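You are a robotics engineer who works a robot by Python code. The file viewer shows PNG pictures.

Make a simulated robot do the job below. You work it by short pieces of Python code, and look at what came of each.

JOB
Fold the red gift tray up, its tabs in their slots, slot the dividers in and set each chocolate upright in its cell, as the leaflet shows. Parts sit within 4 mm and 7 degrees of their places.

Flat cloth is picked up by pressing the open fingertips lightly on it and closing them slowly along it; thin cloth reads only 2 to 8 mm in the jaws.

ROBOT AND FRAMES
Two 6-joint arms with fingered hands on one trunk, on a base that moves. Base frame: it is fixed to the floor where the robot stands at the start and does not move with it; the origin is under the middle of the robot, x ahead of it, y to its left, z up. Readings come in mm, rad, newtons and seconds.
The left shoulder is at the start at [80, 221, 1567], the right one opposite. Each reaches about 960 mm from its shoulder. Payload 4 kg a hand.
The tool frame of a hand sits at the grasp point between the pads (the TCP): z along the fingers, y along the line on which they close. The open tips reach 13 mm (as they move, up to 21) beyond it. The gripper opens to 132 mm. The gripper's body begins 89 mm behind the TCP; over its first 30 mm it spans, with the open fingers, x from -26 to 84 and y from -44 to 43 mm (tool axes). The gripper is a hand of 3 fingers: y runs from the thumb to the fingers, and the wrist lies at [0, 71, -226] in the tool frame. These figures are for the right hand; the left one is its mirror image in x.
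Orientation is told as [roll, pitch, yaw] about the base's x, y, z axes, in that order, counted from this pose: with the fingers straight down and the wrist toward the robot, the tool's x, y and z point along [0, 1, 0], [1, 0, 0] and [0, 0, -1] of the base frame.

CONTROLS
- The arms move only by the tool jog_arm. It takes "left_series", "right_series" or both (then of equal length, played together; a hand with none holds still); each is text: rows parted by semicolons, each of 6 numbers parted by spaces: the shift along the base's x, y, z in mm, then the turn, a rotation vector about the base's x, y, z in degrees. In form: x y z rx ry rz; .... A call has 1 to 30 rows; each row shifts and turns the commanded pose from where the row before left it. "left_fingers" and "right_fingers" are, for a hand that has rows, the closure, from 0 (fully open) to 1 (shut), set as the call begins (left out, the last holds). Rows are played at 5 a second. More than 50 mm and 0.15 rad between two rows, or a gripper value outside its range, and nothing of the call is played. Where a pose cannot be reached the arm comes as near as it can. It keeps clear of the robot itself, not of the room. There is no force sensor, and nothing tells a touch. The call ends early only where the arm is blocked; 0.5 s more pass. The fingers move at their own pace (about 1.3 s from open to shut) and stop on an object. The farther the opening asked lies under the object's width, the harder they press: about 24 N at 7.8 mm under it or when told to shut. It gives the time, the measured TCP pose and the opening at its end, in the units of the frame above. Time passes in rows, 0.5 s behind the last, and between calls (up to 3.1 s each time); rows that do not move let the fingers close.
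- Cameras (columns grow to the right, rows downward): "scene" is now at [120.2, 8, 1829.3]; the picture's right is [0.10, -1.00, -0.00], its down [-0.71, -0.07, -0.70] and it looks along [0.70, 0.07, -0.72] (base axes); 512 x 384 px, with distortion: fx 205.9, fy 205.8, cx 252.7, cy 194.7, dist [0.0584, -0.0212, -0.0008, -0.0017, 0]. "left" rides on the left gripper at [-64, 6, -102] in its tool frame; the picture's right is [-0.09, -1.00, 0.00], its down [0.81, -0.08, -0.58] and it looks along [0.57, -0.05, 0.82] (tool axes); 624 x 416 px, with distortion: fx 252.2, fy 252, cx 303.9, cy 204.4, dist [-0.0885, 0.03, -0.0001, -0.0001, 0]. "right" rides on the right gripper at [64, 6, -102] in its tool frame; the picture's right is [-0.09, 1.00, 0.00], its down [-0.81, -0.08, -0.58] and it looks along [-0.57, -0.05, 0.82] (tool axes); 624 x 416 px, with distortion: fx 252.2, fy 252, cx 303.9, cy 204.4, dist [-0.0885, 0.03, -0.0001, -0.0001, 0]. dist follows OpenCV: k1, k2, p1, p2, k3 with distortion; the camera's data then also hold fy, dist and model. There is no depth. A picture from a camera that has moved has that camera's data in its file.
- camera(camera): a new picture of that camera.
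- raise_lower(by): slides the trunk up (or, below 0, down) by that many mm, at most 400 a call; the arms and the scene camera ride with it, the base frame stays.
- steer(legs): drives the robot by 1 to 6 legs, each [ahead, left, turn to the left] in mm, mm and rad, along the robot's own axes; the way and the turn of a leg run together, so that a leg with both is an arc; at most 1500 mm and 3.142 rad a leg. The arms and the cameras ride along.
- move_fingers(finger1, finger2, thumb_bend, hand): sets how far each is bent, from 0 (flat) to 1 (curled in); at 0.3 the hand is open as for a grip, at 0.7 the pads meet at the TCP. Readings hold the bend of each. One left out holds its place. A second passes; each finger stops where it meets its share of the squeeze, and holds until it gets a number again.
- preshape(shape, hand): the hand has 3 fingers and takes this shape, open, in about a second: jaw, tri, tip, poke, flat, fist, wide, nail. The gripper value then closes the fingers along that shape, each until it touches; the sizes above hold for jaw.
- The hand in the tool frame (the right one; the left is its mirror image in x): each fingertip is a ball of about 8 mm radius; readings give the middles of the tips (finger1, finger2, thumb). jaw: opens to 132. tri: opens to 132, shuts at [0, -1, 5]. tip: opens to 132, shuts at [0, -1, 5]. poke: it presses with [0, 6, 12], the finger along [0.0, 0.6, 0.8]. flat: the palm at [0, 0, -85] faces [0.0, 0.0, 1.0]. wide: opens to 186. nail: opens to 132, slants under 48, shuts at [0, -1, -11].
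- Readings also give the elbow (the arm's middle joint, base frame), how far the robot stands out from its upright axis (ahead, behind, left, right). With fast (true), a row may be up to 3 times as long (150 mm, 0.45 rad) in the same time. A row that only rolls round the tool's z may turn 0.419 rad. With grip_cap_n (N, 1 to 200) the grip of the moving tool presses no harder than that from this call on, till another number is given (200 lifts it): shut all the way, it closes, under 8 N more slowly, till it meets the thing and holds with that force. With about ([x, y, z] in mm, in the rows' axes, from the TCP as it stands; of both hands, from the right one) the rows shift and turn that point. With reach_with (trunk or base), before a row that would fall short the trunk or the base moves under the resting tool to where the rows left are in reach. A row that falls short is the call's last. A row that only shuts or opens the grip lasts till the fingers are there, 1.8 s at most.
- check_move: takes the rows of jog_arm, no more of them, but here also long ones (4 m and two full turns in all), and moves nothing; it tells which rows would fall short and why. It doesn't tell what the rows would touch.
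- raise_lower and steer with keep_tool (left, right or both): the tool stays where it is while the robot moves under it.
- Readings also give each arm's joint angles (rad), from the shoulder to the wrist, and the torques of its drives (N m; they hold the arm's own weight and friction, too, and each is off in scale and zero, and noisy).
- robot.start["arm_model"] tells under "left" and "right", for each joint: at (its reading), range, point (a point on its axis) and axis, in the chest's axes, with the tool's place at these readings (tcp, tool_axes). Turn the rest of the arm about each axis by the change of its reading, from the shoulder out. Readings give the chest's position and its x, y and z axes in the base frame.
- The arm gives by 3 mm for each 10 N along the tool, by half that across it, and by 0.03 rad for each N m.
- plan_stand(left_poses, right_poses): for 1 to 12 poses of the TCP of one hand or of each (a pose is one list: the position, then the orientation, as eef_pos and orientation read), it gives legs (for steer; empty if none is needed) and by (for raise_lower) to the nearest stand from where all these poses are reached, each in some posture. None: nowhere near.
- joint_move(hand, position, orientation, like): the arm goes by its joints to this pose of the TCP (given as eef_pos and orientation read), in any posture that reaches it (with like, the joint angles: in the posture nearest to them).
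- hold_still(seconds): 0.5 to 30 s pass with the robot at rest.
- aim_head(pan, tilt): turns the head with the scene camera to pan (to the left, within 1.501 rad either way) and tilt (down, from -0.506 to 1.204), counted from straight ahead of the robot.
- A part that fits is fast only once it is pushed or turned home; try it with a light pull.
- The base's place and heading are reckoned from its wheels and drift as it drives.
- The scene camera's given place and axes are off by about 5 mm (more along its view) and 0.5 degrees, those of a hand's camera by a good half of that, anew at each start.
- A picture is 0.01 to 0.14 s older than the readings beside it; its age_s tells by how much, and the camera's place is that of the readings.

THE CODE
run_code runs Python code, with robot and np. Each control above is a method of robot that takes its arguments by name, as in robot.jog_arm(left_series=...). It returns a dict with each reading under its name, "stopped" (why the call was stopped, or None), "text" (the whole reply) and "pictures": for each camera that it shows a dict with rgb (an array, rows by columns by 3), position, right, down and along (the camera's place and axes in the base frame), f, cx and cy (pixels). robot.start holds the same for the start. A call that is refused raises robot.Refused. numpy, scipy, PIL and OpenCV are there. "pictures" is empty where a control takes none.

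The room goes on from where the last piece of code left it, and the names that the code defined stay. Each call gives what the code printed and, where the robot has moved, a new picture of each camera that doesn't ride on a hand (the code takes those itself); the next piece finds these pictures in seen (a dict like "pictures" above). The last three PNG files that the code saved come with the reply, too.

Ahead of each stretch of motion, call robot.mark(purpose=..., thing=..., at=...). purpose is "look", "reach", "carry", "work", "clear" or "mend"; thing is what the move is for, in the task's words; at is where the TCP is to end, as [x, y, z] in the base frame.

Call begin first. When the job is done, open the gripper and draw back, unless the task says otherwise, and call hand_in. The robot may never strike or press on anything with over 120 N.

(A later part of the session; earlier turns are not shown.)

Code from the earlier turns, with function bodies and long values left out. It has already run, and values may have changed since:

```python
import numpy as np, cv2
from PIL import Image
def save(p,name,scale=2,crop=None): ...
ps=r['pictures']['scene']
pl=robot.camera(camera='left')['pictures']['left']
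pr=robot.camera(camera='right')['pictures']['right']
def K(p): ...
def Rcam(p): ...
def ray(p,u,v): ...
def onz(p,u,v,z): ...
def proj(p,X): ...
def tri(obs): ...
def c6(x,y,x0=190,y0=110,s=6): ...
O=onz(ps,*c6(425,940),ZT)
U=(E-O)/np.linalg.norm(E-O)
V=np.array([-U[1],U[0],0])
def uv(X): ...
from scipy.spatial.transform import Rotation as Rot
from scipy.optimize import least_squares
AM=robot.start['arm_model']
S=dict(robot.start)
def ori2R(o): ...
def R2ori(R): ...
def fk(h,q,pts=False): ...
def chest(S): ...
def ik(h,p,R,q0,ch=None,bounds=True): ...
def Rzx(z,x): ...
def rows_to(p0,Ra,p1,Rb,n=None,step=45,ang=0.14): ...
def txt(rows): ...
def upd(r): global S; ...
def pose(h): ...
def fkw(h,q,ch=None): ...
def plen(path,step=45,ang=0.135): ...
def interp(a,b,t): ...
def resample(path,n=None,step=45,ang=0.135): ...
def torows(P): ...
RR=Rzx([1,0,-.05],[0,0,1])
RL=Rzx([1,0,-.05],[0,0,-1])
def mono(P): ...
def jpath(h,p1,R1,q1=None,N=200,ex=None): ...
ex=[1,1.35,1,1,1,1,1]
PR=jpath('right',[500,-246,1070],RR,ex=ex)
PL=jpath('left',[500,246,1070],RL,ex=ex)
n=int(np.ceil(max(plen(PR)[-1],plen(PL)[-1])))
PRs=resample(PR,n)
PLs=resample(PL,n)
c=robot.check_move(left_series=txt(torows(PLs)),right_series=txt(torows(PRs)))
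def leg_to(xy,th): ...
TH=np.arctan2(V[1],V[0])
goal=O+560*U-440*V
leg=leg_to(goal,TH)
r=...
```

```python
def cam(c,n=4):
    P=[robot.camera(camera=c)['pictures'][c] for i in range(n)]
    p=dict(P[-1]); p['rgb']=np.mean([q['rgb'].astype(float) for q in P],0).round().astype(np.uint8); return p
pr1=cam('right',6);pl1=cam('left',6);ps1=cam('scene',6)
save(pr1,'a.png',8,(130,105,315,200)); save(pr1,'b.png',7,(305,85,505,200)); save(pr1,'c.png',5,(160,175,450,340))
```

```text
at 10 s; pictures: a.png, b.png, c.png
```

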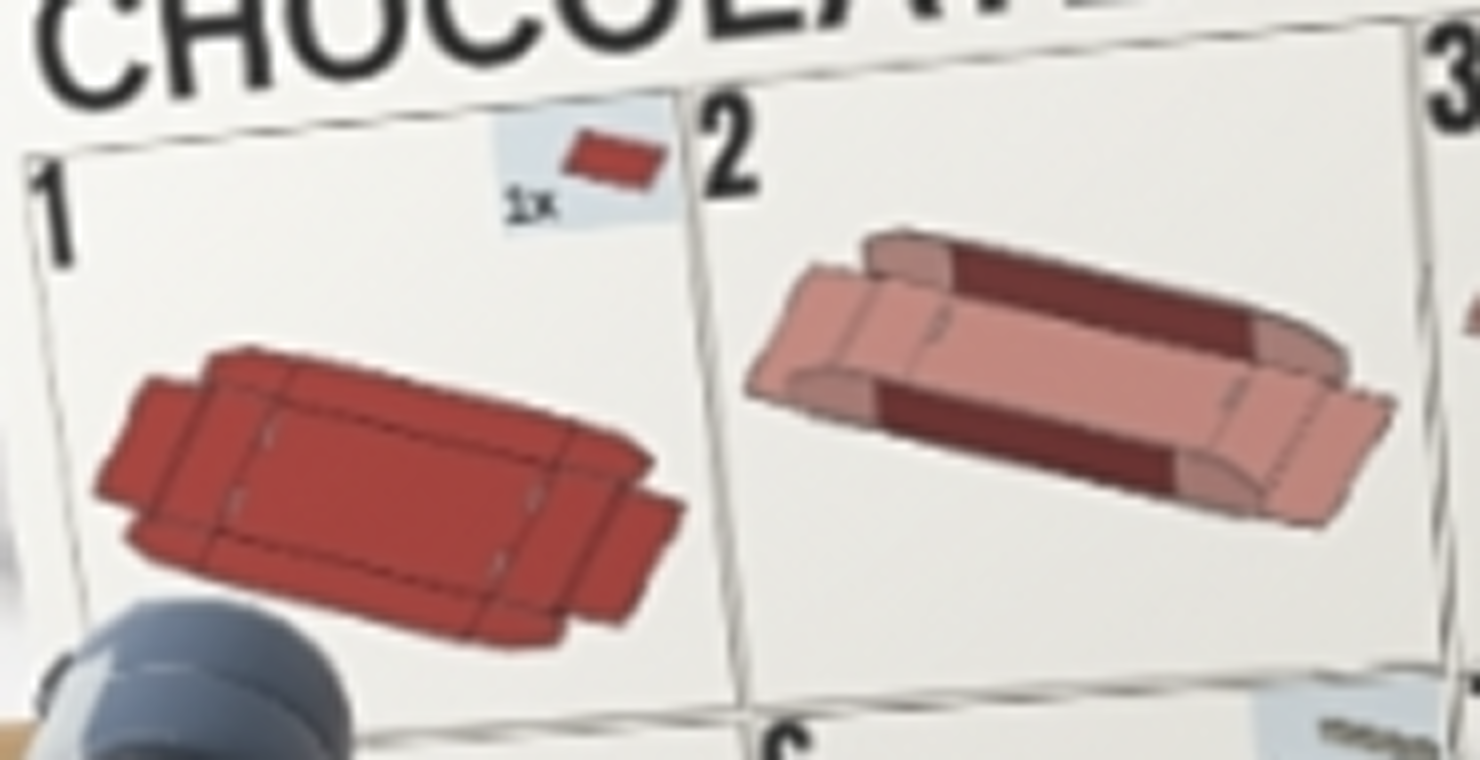

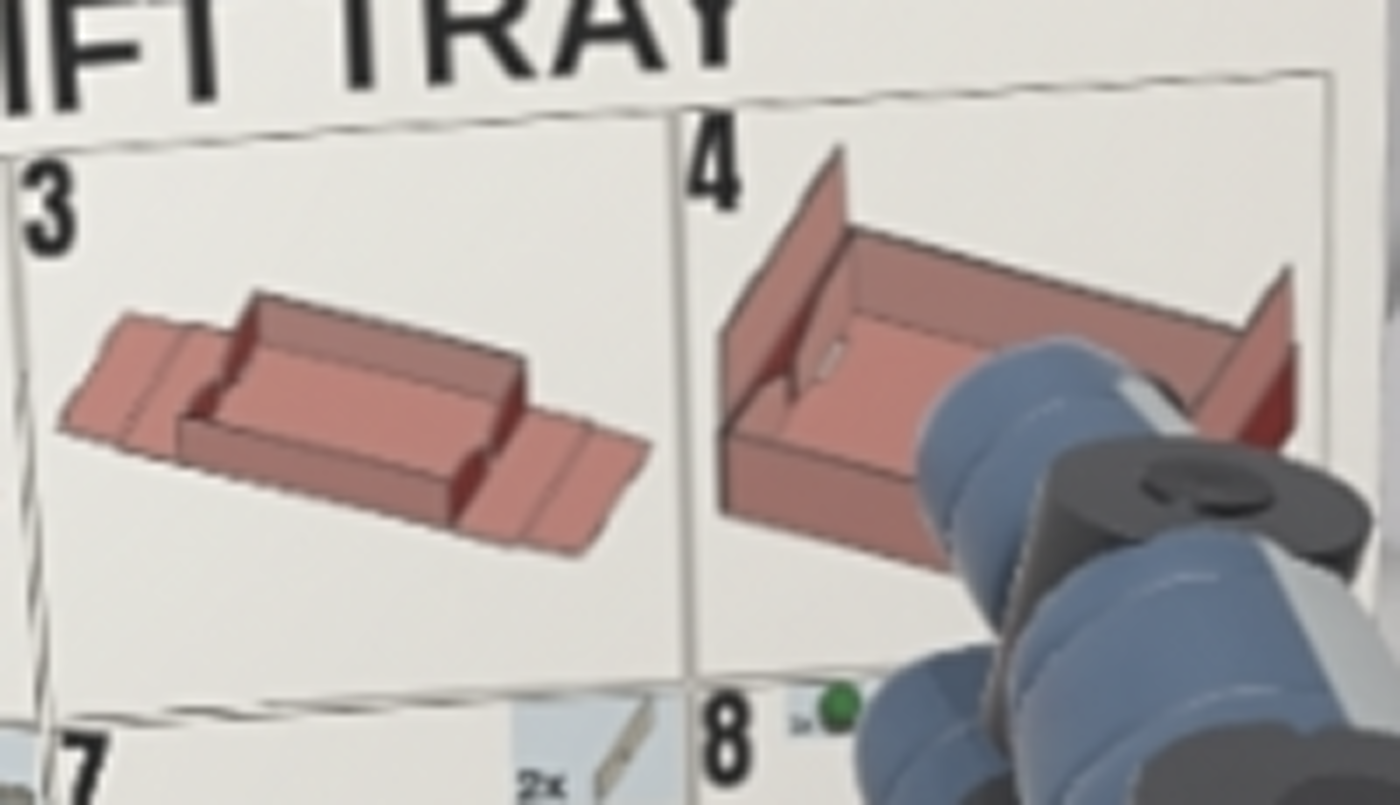

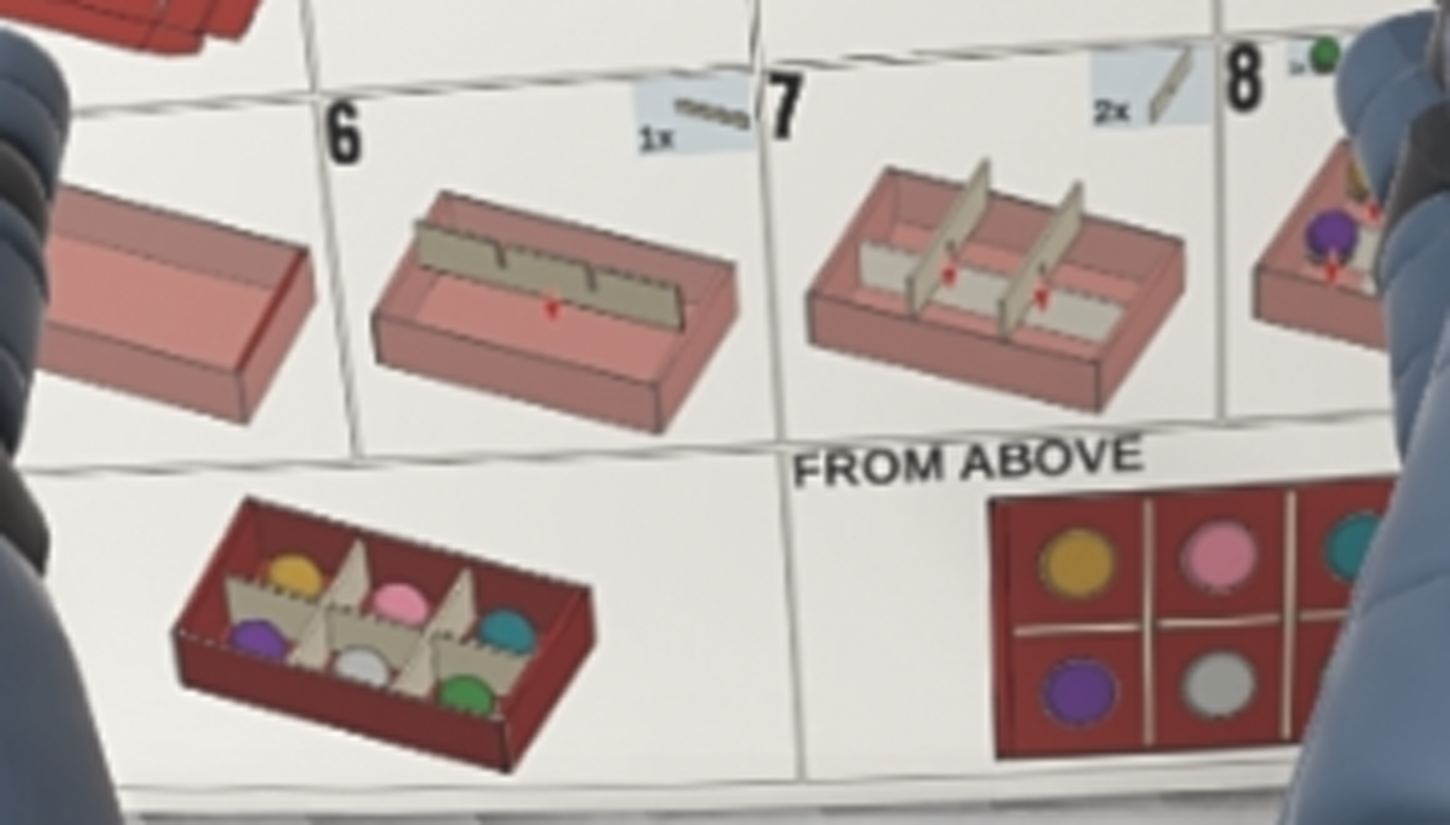

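```python
save(ps1,'a.png',8,(150,190,290,305)); save(ps1,'b.png',10,(260,195,400,300)); save(pl1,'c.png',5,(200,160,540,320))
```

```text
at 10 s; pictures: a.png, b.png, c.png
```

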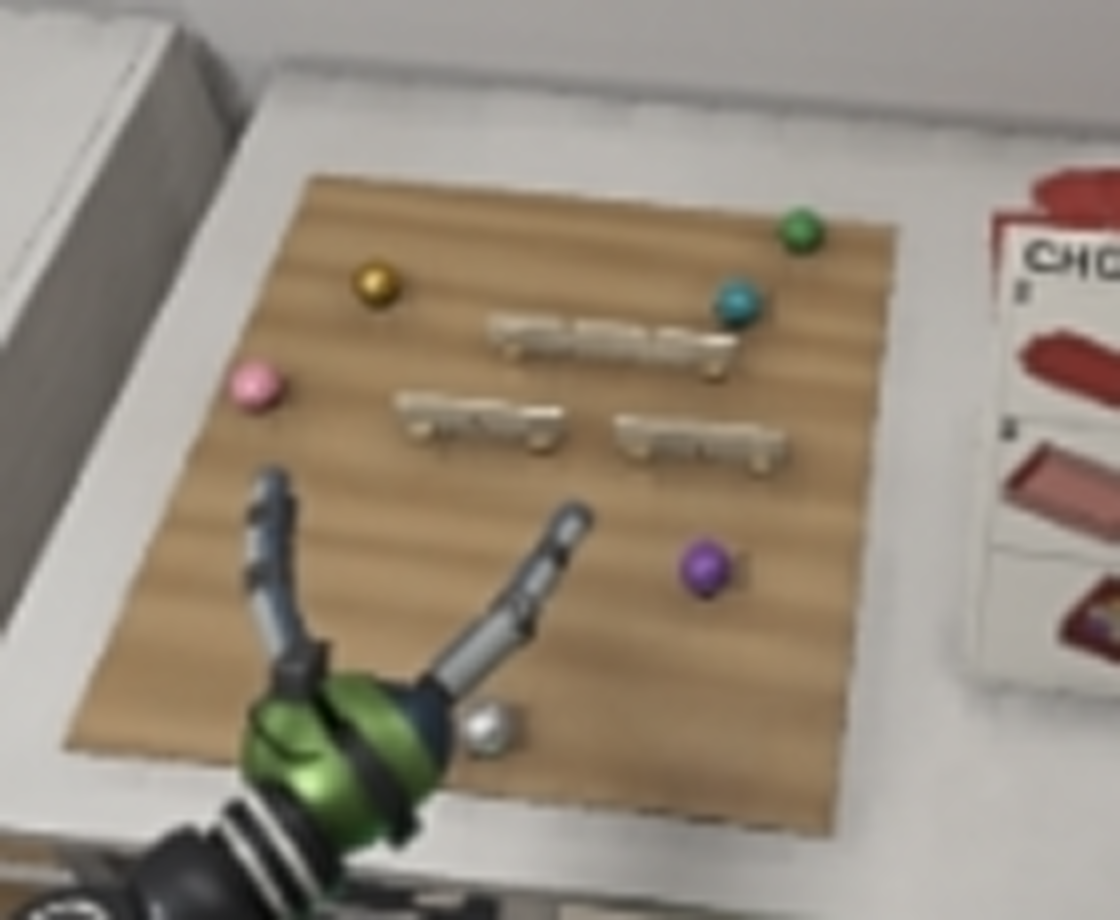

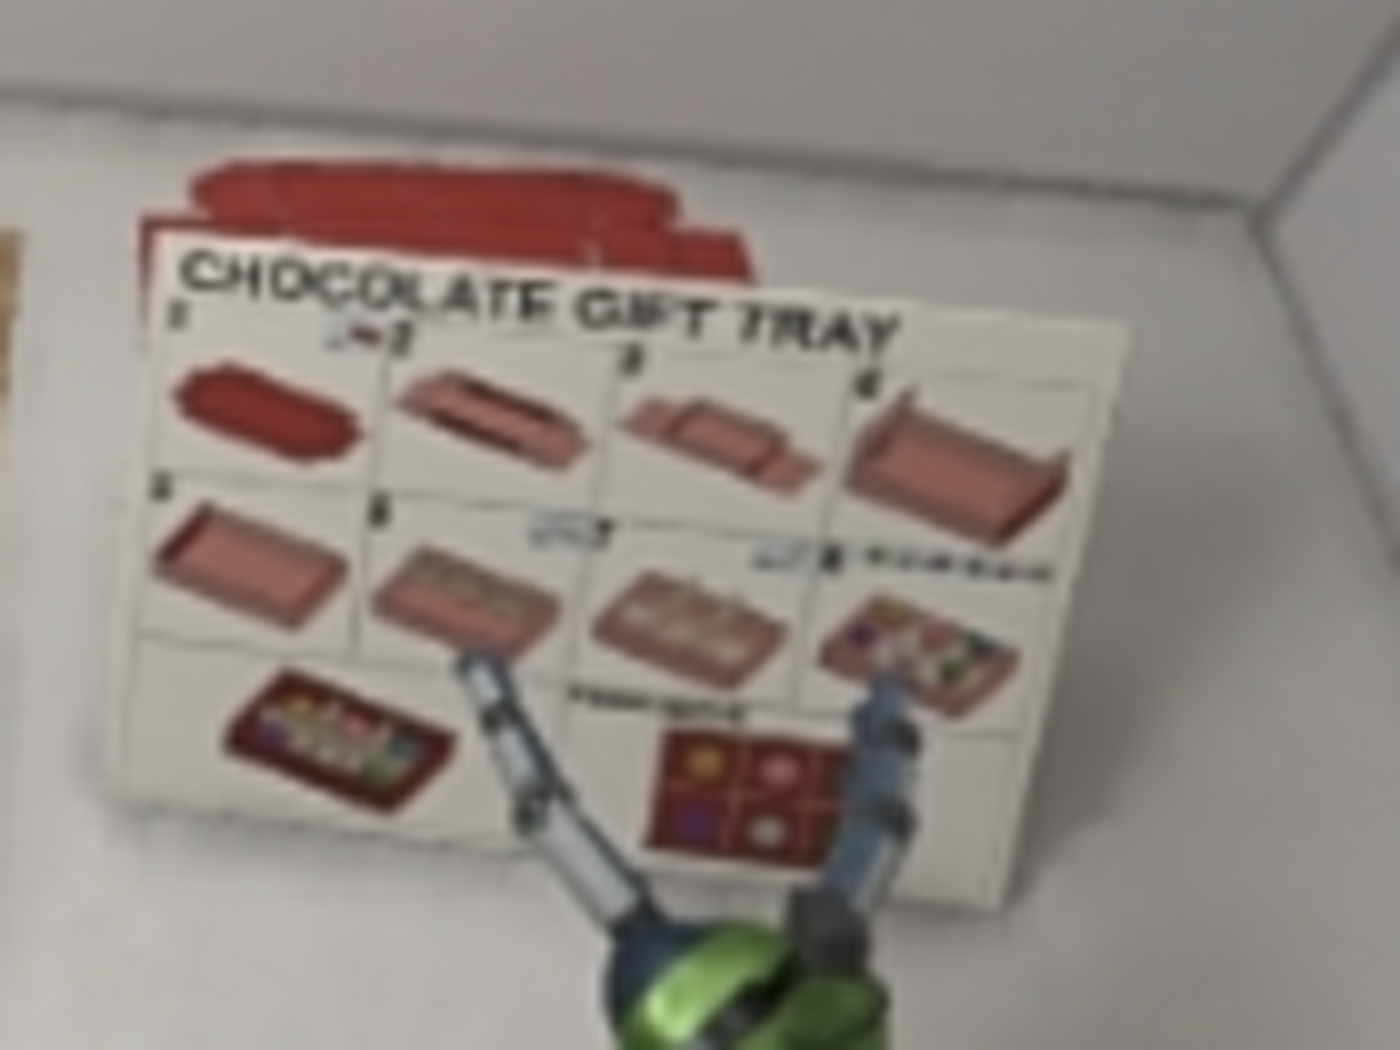

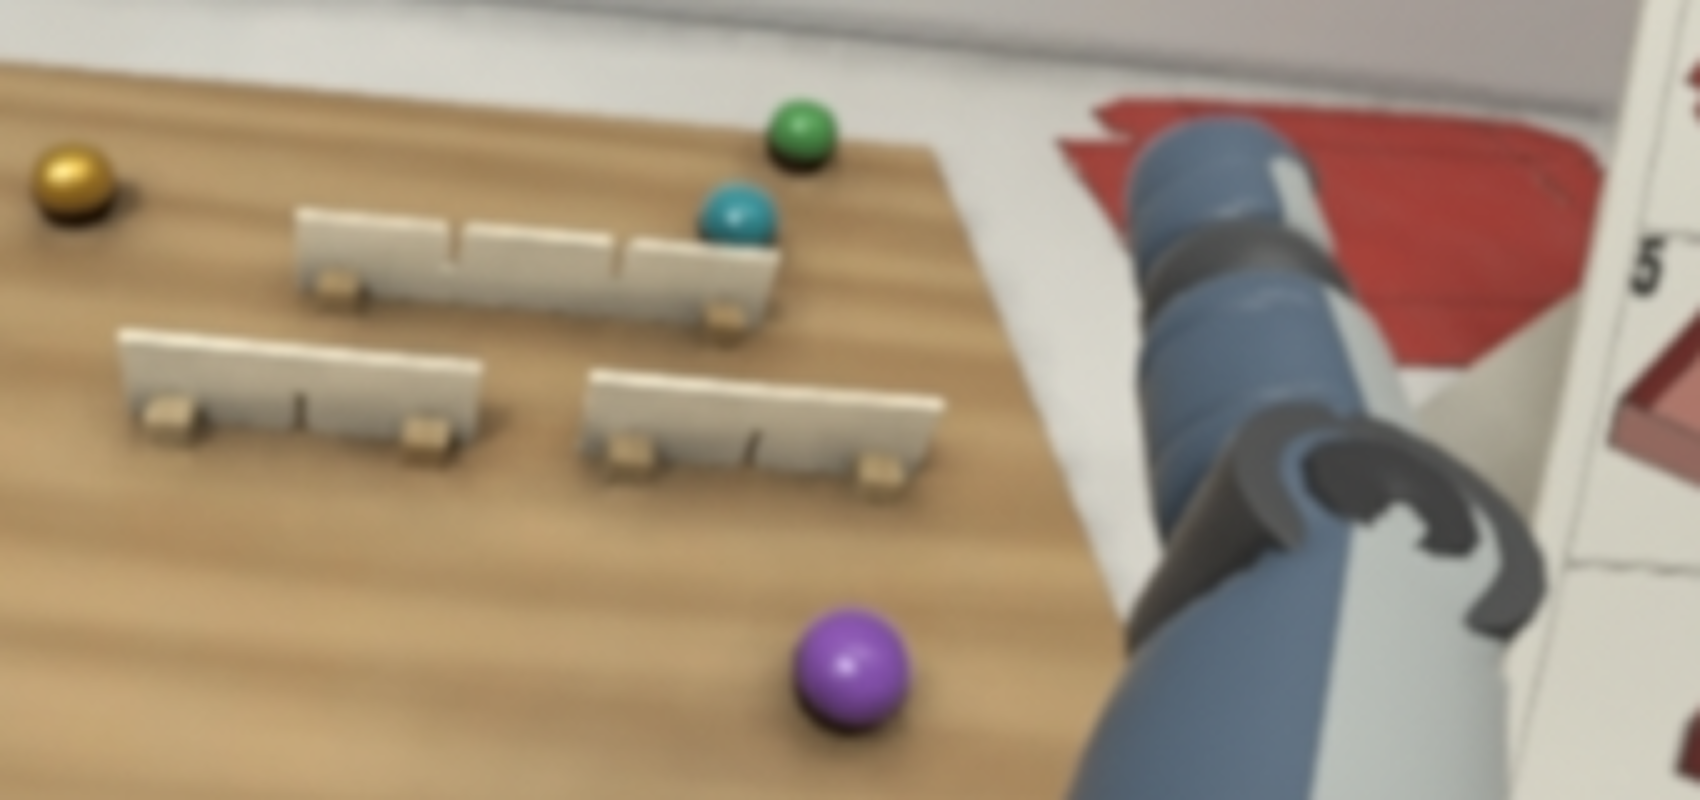

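```python
A=lambda x,y:(ps1,*c6(x,y,150,190,8)); B=lambda x,y:(ps1,*c6(x,y,260,195,10)); C5=lambda x,y:(pl1,*c6(x,y,200,160,5))
L2=lambda x,y:(pl1,*c6(x,y,0,0,2)); R2=lambda x,y:(pr1,*c6(x,y,0,0,2))
obs=dict(gold=[A(377,284),C5(74,182),R2(42,447)],purple=[A(706,567),C5(853,667),R2(134,599)],green=[A(801,230),C5(802,134)],teal=[A(738,302),C5(738,221)],silver=[A(487,729),L2(567,760)],
 bBL=[A(311,175),L2(384,343),R2(64,405)],bBR=[A(897,227),C5(932,148)],bFL=[A(63,747),L2(48,806)],
 lfTL=[B(157,231),L2(1078,217),R2(245,197)],lfTR=[B(1130,324),R2(1007,129)],
 s1L=[A(396,398),C5(120,332)],s1R=[A(567,411),C5(483,365)],s2L=[A(616,418),C5(590,373)],s2R=[A(789,433),C5(945,403)],lL=[A(487,317),C5(297,212),R2(79,449)],lR=[A(739,339),C5(780,251)],
 blank=[B(139,215),C5(1057,141)])
W={}
for k,o in obs.items():
    X,e=tri(o);W[k]=X;print(k,X,uv(X),e)
```

```text
gold [882.41 255.35 845.31] [125.08 355.12 845.31] [7.5, 7.0, 3.7]
purple [1028.7   -42.    845.55] [402.86 174.41 845.55] [7.3, 5.5, 2.1]
green [1193.85  195.83  830.84] [423.14 463.24 830.84] [6.1, 6.1]
teal [1126.34  152.19  830.57] [387.45 391.22 830.57] [5.8, 5.8]
silver [877.37 -90.18 858.53] [297.46  55.62 858.53] [4.8, 4.8]
bBL [856.09 388.7  831.46] [ 34.26 456.24 831.46] [8.3, 8.0, 5.1]
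bBR [1267.18  180.14  816.47] [494.18 487.27 816.47] [6.4, 6.4]
bFL [650.28   6.3  833.33] [ 52.98  22.37 833.33] [5.0, 5.0]
lfTL [1225.38  -30.68 1086.29] [ 566.08  284.74 1086.29] [6.1, 5.9, 3.4]
lfTR [1599.36 -229.21 1084.11] [ 988.99  305.4  1084.11] [2.0, 2.0]
s1L [878.74 172.2  831.46] [164.45 281.78 831.46] [1.8, 1.8]
s1R [984.86 106.53 840.53] [289.22 279.63 840.53] [4.8, 4.8]
s2L [1012.92   83.37  848.01] [325.18 274.08 848.01] [4.9, 4.9]
s2R [1114.43   21.93  854.35] [443.83 273.19 854.35] [6.5, 6.5]
lL [947.81 182.16 865.3 ] [218.7  325.67 865.3 ] [7.2, 6.6, 3.1]
lR [1111.15  109.06  851.38] [396.46 346.39 851.38] [4.8, 4.8]
blank [1341.92  166.12  813.81] [565.58 513.45 813.81] [7.6, 7.6]
at 10 s; pictures: none, as the robot has not moved
```

```python
CAL={'scene':np.zeros(6),'left':np.zeros(6),'right':np.zeros(6)}
for p,c in((ps1,'scene'),(ps,'scene'),(pl1,'left'),(pl,'left'),(pr1,'right'),(pr,'right')): p['cam']=c
def corr(p,cal=None):
    x=(cal or CAL)[p['cam']]; R=Rcam(p); q=dict(p); q['position']=np.array(p['position'])+R@x[:3]
    R=R@Rot.from_rotvec(np.radians(x[3:])).as_matrix(); q['right'],q['down'],q['along']=R.T; return q
def bundle(obs,extra=None,zc={}):
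    ks=list(obs); X0=np.array([tri(obs[k])[0] for k in ks]); cs=list(CAL)
    def f(x):
        cal={c:x[6*i:6*i+6] for i,c in enumerate(cs)}; X=x[18:].reshape(-1,3); r=[]
        for k,Xk in zip(ks,X):
            for p,u,v in obs[k]: r+=list((proj(corr(p,cal),Xk)[0]-[u,v])/0.4)
        for grp in zc:
            z=X[[ks.index(k) for k in grp],2]; r+=list((z-z.mean())/0.5)
        r+=list(cal['scene']/[4,4,7,.4,.4,.4])+list(cal['left']/[2,2,3,.25,.25,.25])+list(cal['right']/[2,2,3,.25,.25,.25])
        return np.array(r)
    s=least_squares(f,np.r_[np.zeros(18),X0.ravel()],loss='soft_l1')
    return {c:s.x[6*i:6*i+6] for i,c in enumerate(cs)},dict(zip(ks,s.x[18:].reshape(-1,3))),s
cal,W,s=bundle(obs,zc=[['gold','purple','green','teal','silver'],['bBL','bBR','bFL'],['s1L','s1R','s2L','s2R','lL','lR'],['lfTL','lfTR']])
print(cal,s.cost)
for k in W: print(k,uv(W[k]))
```

```text
{'scene': array([-0.91,  1.76,  0.51, -0.45,  0.03,  0.11]), 'left': array([-0.04, -1.45, -1.59,  0.19, -0.16, -0.06]), 'right': array([ 0.46,  0.77,  1.57, -0.15,  0.26, -0.06])} 4.9849329898440775
gold [124.68 354.35 841.18]
purple [403.5  173.57 841.21]
green [421.28 445.78 841.18]
teal [386.49 375.37 841.2 ]
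silver [295.32  57.   841.19]
bBL [ 34.6  454.32 827.58]
bBR [489.95 468.66 827.42]
bFL [ 49.93  19.42 827.46]
lfTL [ 566.48  281.88 1084.44]
lfTR [ 984.48  293.07 1084.62]
s1L [176.15 254.25 861.3 ]
s1R [291.55 257.75 861.24]
s2L [325.63 258.95 861.28]
s2R [441.86 262.2  861.24]
lL [218.69 325.02 861.33]
lR [394.75 332.6  861.28]
blank [562.2  499.25 820.37]
at 10 s; pictures: none, as the robot has not moved
```

```python
CAL=cal
th=TH+np.radians(1.8); V=np.array([np.cos(th),np.sin(th),0]); U=np.array([V[1],-V[0],0]); TH=th
p=corr(ps1); O=onz(p,420/3-.33,877/3-.33,825); O[2]=0
MT=np.array([U,V,[0,0,1]]).T
def uv(X): return (np.array(X,float)-O)@MT
def w(X): return np.array(X,float)@MT.T+O
for k in W: print(k,uv(W[k]))
print([uv(onz(p,x/3-.33,y/3-.33,825)) for x,y in[(1300,988),(1158,650),(555,597)]])
print('robot',uv([*S['robot x, y, heading'][:2],0]))
def cam(c,n=4):
    P=[robot.camera(camera=c)['pictures'][c] for i in range(n)]
    p=dict(P[-1]); p['rgb']=np.mean([q['rgb'].astype(float) for q in P],0).round().astype(np.uint8); p['cam']=c; return p
def ortho(p,z,u0,u1,v0,v1,s=2,grid=50,name=None):
    p=corr(p); uu,vv=np.meshgrid(np.arange(u0,u1,1/s),np.arange(v1,v0,-1/s))
    X=w(np.stack([uu.ravel(),vv.ravel(),np.full(uu.size,z)],1)); Xc=(X-p['position'])@Rcam(p)
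    x=Xc[:,0]/Xc[:,2];y=Xc[:,1]/Xc[:,2];r2=x*x+y*y;k1,k2,p1,p2,k3=p['dist'];f=1+k1*r2+k2*r2*r2
    xd=x*f+2*p1*x*y+p2*(r2+2*x*x);yd=y*f+p1*(r2+2*y*y)+2*p2*x*y
    mx=xd*p['f']+p['cx'];my=yd*p['fy']+p['cy'];bad=(Xc[:,2]<=0)|(r2>4);mx[bad]=-10
    im=cv2.remap(p['rgb'],mx.reshape(uu.shape).astype('f4'),my.reshape(uu.shape).astype('f4'),cv2.INTER_CUBIC)
    if grid:
        ov=im.copy()
        for g in np.arange(np.ceil(u0/grid)*grid,u1,grid):
            X=int(round((g-u0)*s));cv2.line(ov,(X,0),(X,im.shape[0]),(0,255,255),1);cv2.putText(im,'%g'%g,(X+2,12),0,.42,(0,0,255),1);cv2.putText(ov,'%g'%g,(X+2,12),0,.42,(0,0,255),1)
        for g in np.arange(np.ceil(v0/grid)*grid,v1,grid):
            Y=int(round((v1-g)*s));cv2.line(ov,(0,Y),(im.shape[1],Y),(0,255,255),1);cv2.putText(im,'%g'%g,(2,Y-2),0,.42,(0,0,255),1);cv2.putText(ov,'%g'%g,(2,Y-2),0,.42,(0,0,255),1)
        im=cv2.addWeighted(im,.7,ov,.3,0)
    if name: Image.fromarray(im).save(name)
    return im
ortho(ps1,826,-200,1350,-60,660,1,name='a.png'); ortho(pl1,826,0,1000,0,620,1.5,name='b.png')
# cabinet
print(uv(tri([(p,403/3,783/3),(corr(ps),703/3,775/3)])[0]),uv(tri([(p,517/3,575/3),(corr(pl1),303/2,258/2)])[0]))
```

```text
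gold [149.57 378.15 841.18]
purple [422.58 188.7  841.21]
green [448.89 460.22 841.18]
teal [411.91 390.94 841.2 ]
silver [310.78  75.59 841.19]
bBL [ 62.67 480.9  827.58]
bBR [518.25 480.93 827.42]
bFL [ 64.34  45.74 827.46]
lfTL [ 588.88  291.84 1084.44]
lfTR [1007.02  289.9  1084.62]
s1L [197.87 276.48 861.3 ]
s1R [313.33 276.35 861.24]
s2L [347.42 276.49 861.28]
s2R [463.7  276.08 861.24]
lL [242.61 345.88 861.33]
lR [418.83 347.93 861.28]
blank [591.43 509.24 820.37]
[array([1258.77,   -0.06,  825.  ]), array([1264.27,  582.9 ,  825.  ]), array([  0.57, 587.23, 825.  ])]
robot [ 565.68 -405.11    0.  ]
[-60.44 123.37 890.46] [-74.32 593.02 875.13]
at 10 s; pictures: a.png, b.png
```

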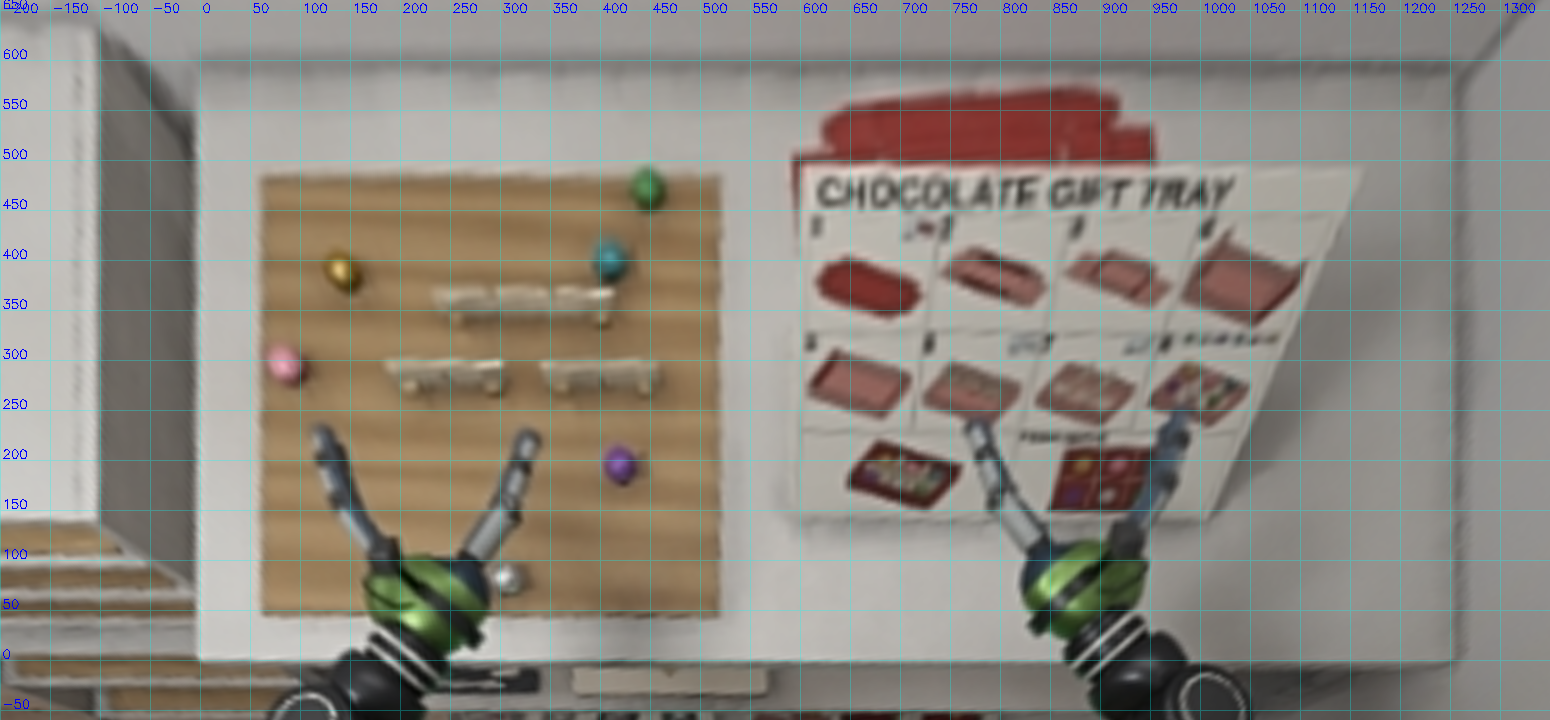

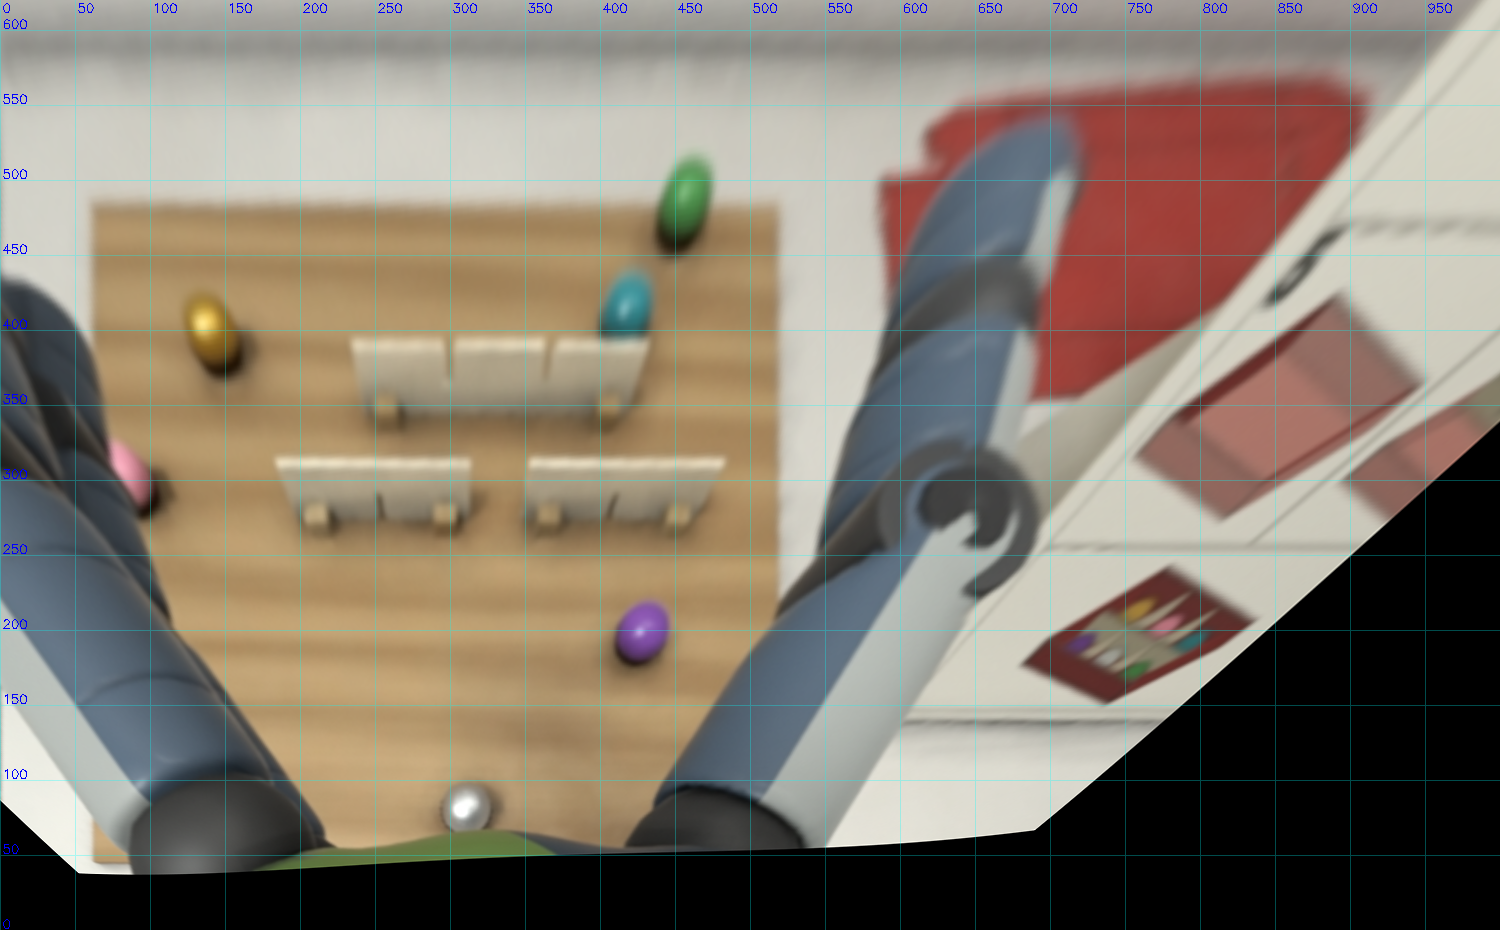

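```python
def stand(u,v,z,dth=0):
    t=TH+np.radians(dth); C=Rot.from_euler('z',t).as_matrix(); return w([u,v,z])+C@[3,0,0],C
def RT(z,y):
    z=np.array(z,float);z/=np.linalg.norm(z);y=np.array(y,float);y-=z*(y@z);y/=np.linalg.norm(y);return MT@np.array([np.cross(y,z),y,z]).T
def ikall(h,p,R,ch=None,n=10):
    rs=np.random.RandomState(0);rg=np.array(AM[h]['range']);out=[]
    seeds=[[0.3,0.3,0,1,a,b,c] for a in(-1.2,0,1.2) for b in(-1.2,) for c in(-2,0,2)]+[[0.3,0.3,0,1,a,1.0,c] for a in(-2,2) for c in(-2,0,2)]
    for q0 in seeds:
        q,e=ik(h,p,R,q0,ch)
        if e<.5 and not any(np.abs(q-o).max()<.05 for o in out): out.append(q)
    return out
def armpts(h,q,ch=None):
    c,C=ch if ch is not None else chest(S); a,B,P=fk(h,q,True); return [uv(C@P[i]+c) for i in(1,3,5)]
for ru,rv,z in[(230,-285,1280),(230,-285,1230),(180,-285,1250),(230,-275,1300)]:
    ch=stand(ru,rv,z)
    for P in ([610,447,826],[590,447,950],[560,447,1100]):
        for q in ikall('right',w(P),RT([0,0,-1],[-1,-.08,0]),ch)[:1]: print(ru,rv,z,P,q,armpts('right',q,ch)[1:])
```

```text
230 -285 1280 [610, 447, 826] [ 0.14  0.87  0.    0.76 -0.68 -1.48 -1.78] [array([ 492.96,  100.82, 1068.67]), array([ 539.57,  441.31, 1051.53])]
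230 -285 1280 [590, 447, 950] [ 0.11  0.92  0.    1.03 -0.7  -1.75 -1.96] [array([ 484.58,  111.57, 1083.65]), array([ 519.56,  441.32, 1175.52])]
230 -285 1280 [560, 447, 1100] [ 0.06  1.12  0.    1.09 -0.76 -1.97 -2.11] [array([ 471.84,  145.26, 1151.06]), array([ 489.56,  441.32, 1325.52])]
230 -285 1230 [610, 447, 826] [ 0.14  0.87  0.    0.89 -0.68 -1.59 -1.86] [array([ 493.09,  101.82, 1020.16]), array([ 539.57,  441.32, 1051.53])]
230 -285 1230 [590, 447, 950] [ 0.11  0.97  0.    1.07 -0.71 -1.82 -2.02] [array([ 485.68,  121.99, 1051.9 ]), array([ 519.56,  441.32, 1175.52])]
180 -285 1250 [610, 447, 826] [ 0.21  0.91  0.    0.77 -0.67 -1.47 -1.87] [array([ 467.57,  104.84, 1051.26]), array([ 539.57,  441.32, 1051.53])]
180 -285 1250 [590, 447, 950] [ 0.18  0.97  0.    1.01 -0.68 -1.73 -2.03] [array([ 460.42,  118.52, 1072.06]), array([ 519.56,  441.32, 1175.52])]
180 -285 1250 [560, 447, 1100] [ 0.14  1.18  0.    1.04 -0.74 -1.94 -2.17] [array([ 449.74,  150.64, 1145.75]), array([ 489.56,  441.32, 1325.52])]
230 -275 1300 [610, 447, 826] [ 0.14  0.83  0.    0.78 -0.68 -1.46 -1.77] [array([ 492.3 ,  101.31, 1075.3 ]), array([ 539.57,  441.31, 1051.53])]
230 -275 1300 [590, 447, 950] [ 0.11  0.86  0.    1.07 -0.7  -1.74 -1.95] [array([ 483.94,  110.73, 1086.95]), array([ 519.56,  441.32, 1175.52])]
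230 -275 1300 [560, 447, 1100] [ 0.06  1.05  0.    1.16 -0.76 -1.97 -2.11] [array([ 471.63,  146.44, 1149.1 ]), array([ 489.56,  441.32, 1325.52])]
at 10 s; pictures: none, as the robot has not moved
```

```python
def mark(pur,thing,atT): robot.mark(purpose=pur,thing=thing,at=[round(float(x),1) for x in w(atT)])
mark('reach','red gift tray',[600,447,900])
r=upd(robot.steer(legs=[leg_to(w([210,-288,0]),TH)]));print(r['text'][-200:])
print(uv([*S['robot x, y, heading'][:2],0]),np.degrees(S['robot x, y, heading'][2]-TH))
if not r['stopped']:
    r=upd(robot.raise_lower(by=-260,keep_tool='both'));print(r['text'][-200:])
    r=upd(robot.preshape(shape='nail',hand='right'));print(r['text'])
ps2=cam('scene');pl2=cam('left');pr2=cam('right')
save(ps2,'s.png',3);save(pl2,'l.png',2); save(pr2,'r.png',2)
```

```text
stands out: [515.0, 290.0, 373.0, 379.0]
chest position: [615.2, -362.6, 1566.2]
chest axes: [[0.4752, 0.8799, 0.0001], [-0.8799, 0.4752, 0.002], [0.0017, -0.0011, 1.0]]
head pan, tilt: [0.094, 0.792]
[ 210.62 -291.18    0.  ] 0.5531290472008918
ands out: [516.0, 290.0, 374.0, 375.0]
chest position: [612.7, -359.4, 1544.7]
chest axes: [[0.4751, 0.8799, -0.0007], [-0.8799, 0.4751, -0.0002], [0.0001, 0.0007, 1.0]]
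head pan, tilt: [0.096, 0.794]
clock: 14.2
left_eef_pos: [634.2, 192.8, 1072.1]
left_orientation: [-1.518, 0.0, 2.644]
left_grip_width: 132.2
left_shape: jaw
left_bend: [0.3, 0.3, 0.3]
left_fingertips: [[-12.0, 74.3, 5.2], [11.7, 73.5, 4.5], [0.4, -75.1, 4.4]]
left_joint angles: [0.459, -0.414, 0.0, 1.792, 1.613, -1.159, -0.159]
left_joint torques: [0.29, 2.37, -0.39, 6.84, 0.92, -0.15, -0.22]
left_elbow: [451.2, -300.7, 1189.7]
right_eef_pos: [1064.7, -38.6, 1071.9]
right_orientation: [1.521, -0.001, -0.497]
right_grip_width: 132.0
right_shape: nail
right_bend: [0.3, 0.3, 0.3]
right_fingertips: [[11.7, 74.2, 4.9], [-12.1, 73.7, 4.4], [0.5, -74.5, 3.9]]
right_joint angles: [0.459, -0.407, 0.0, 1.787, 1.613, -1.157, -0.161]
right_joint torques: [-1.27, -0.05, -0.85, 4.96, 0.64, 0.06, -0.31]
right_elbow: [752.1, -461.3, 1183.7]
trunk travel left (down, up): [-797.0, 43.0]
robot x, y, heading: [610.8, -360.0, 1.075]
stands out: [515.0, 290.0, 374.0, 375.0]
chest position: [613.0, -359.6, 1544.7]
chest axes: [[0.4751, 0.8799, -0.0006], [-0.8799, 0.4751, 0.0], [0.0003, 0.0006, 1.0]]
head pan, tilt: [0.094, 0.792]
at 14 s; pictures: scene, s.png, l.png, r.png
```

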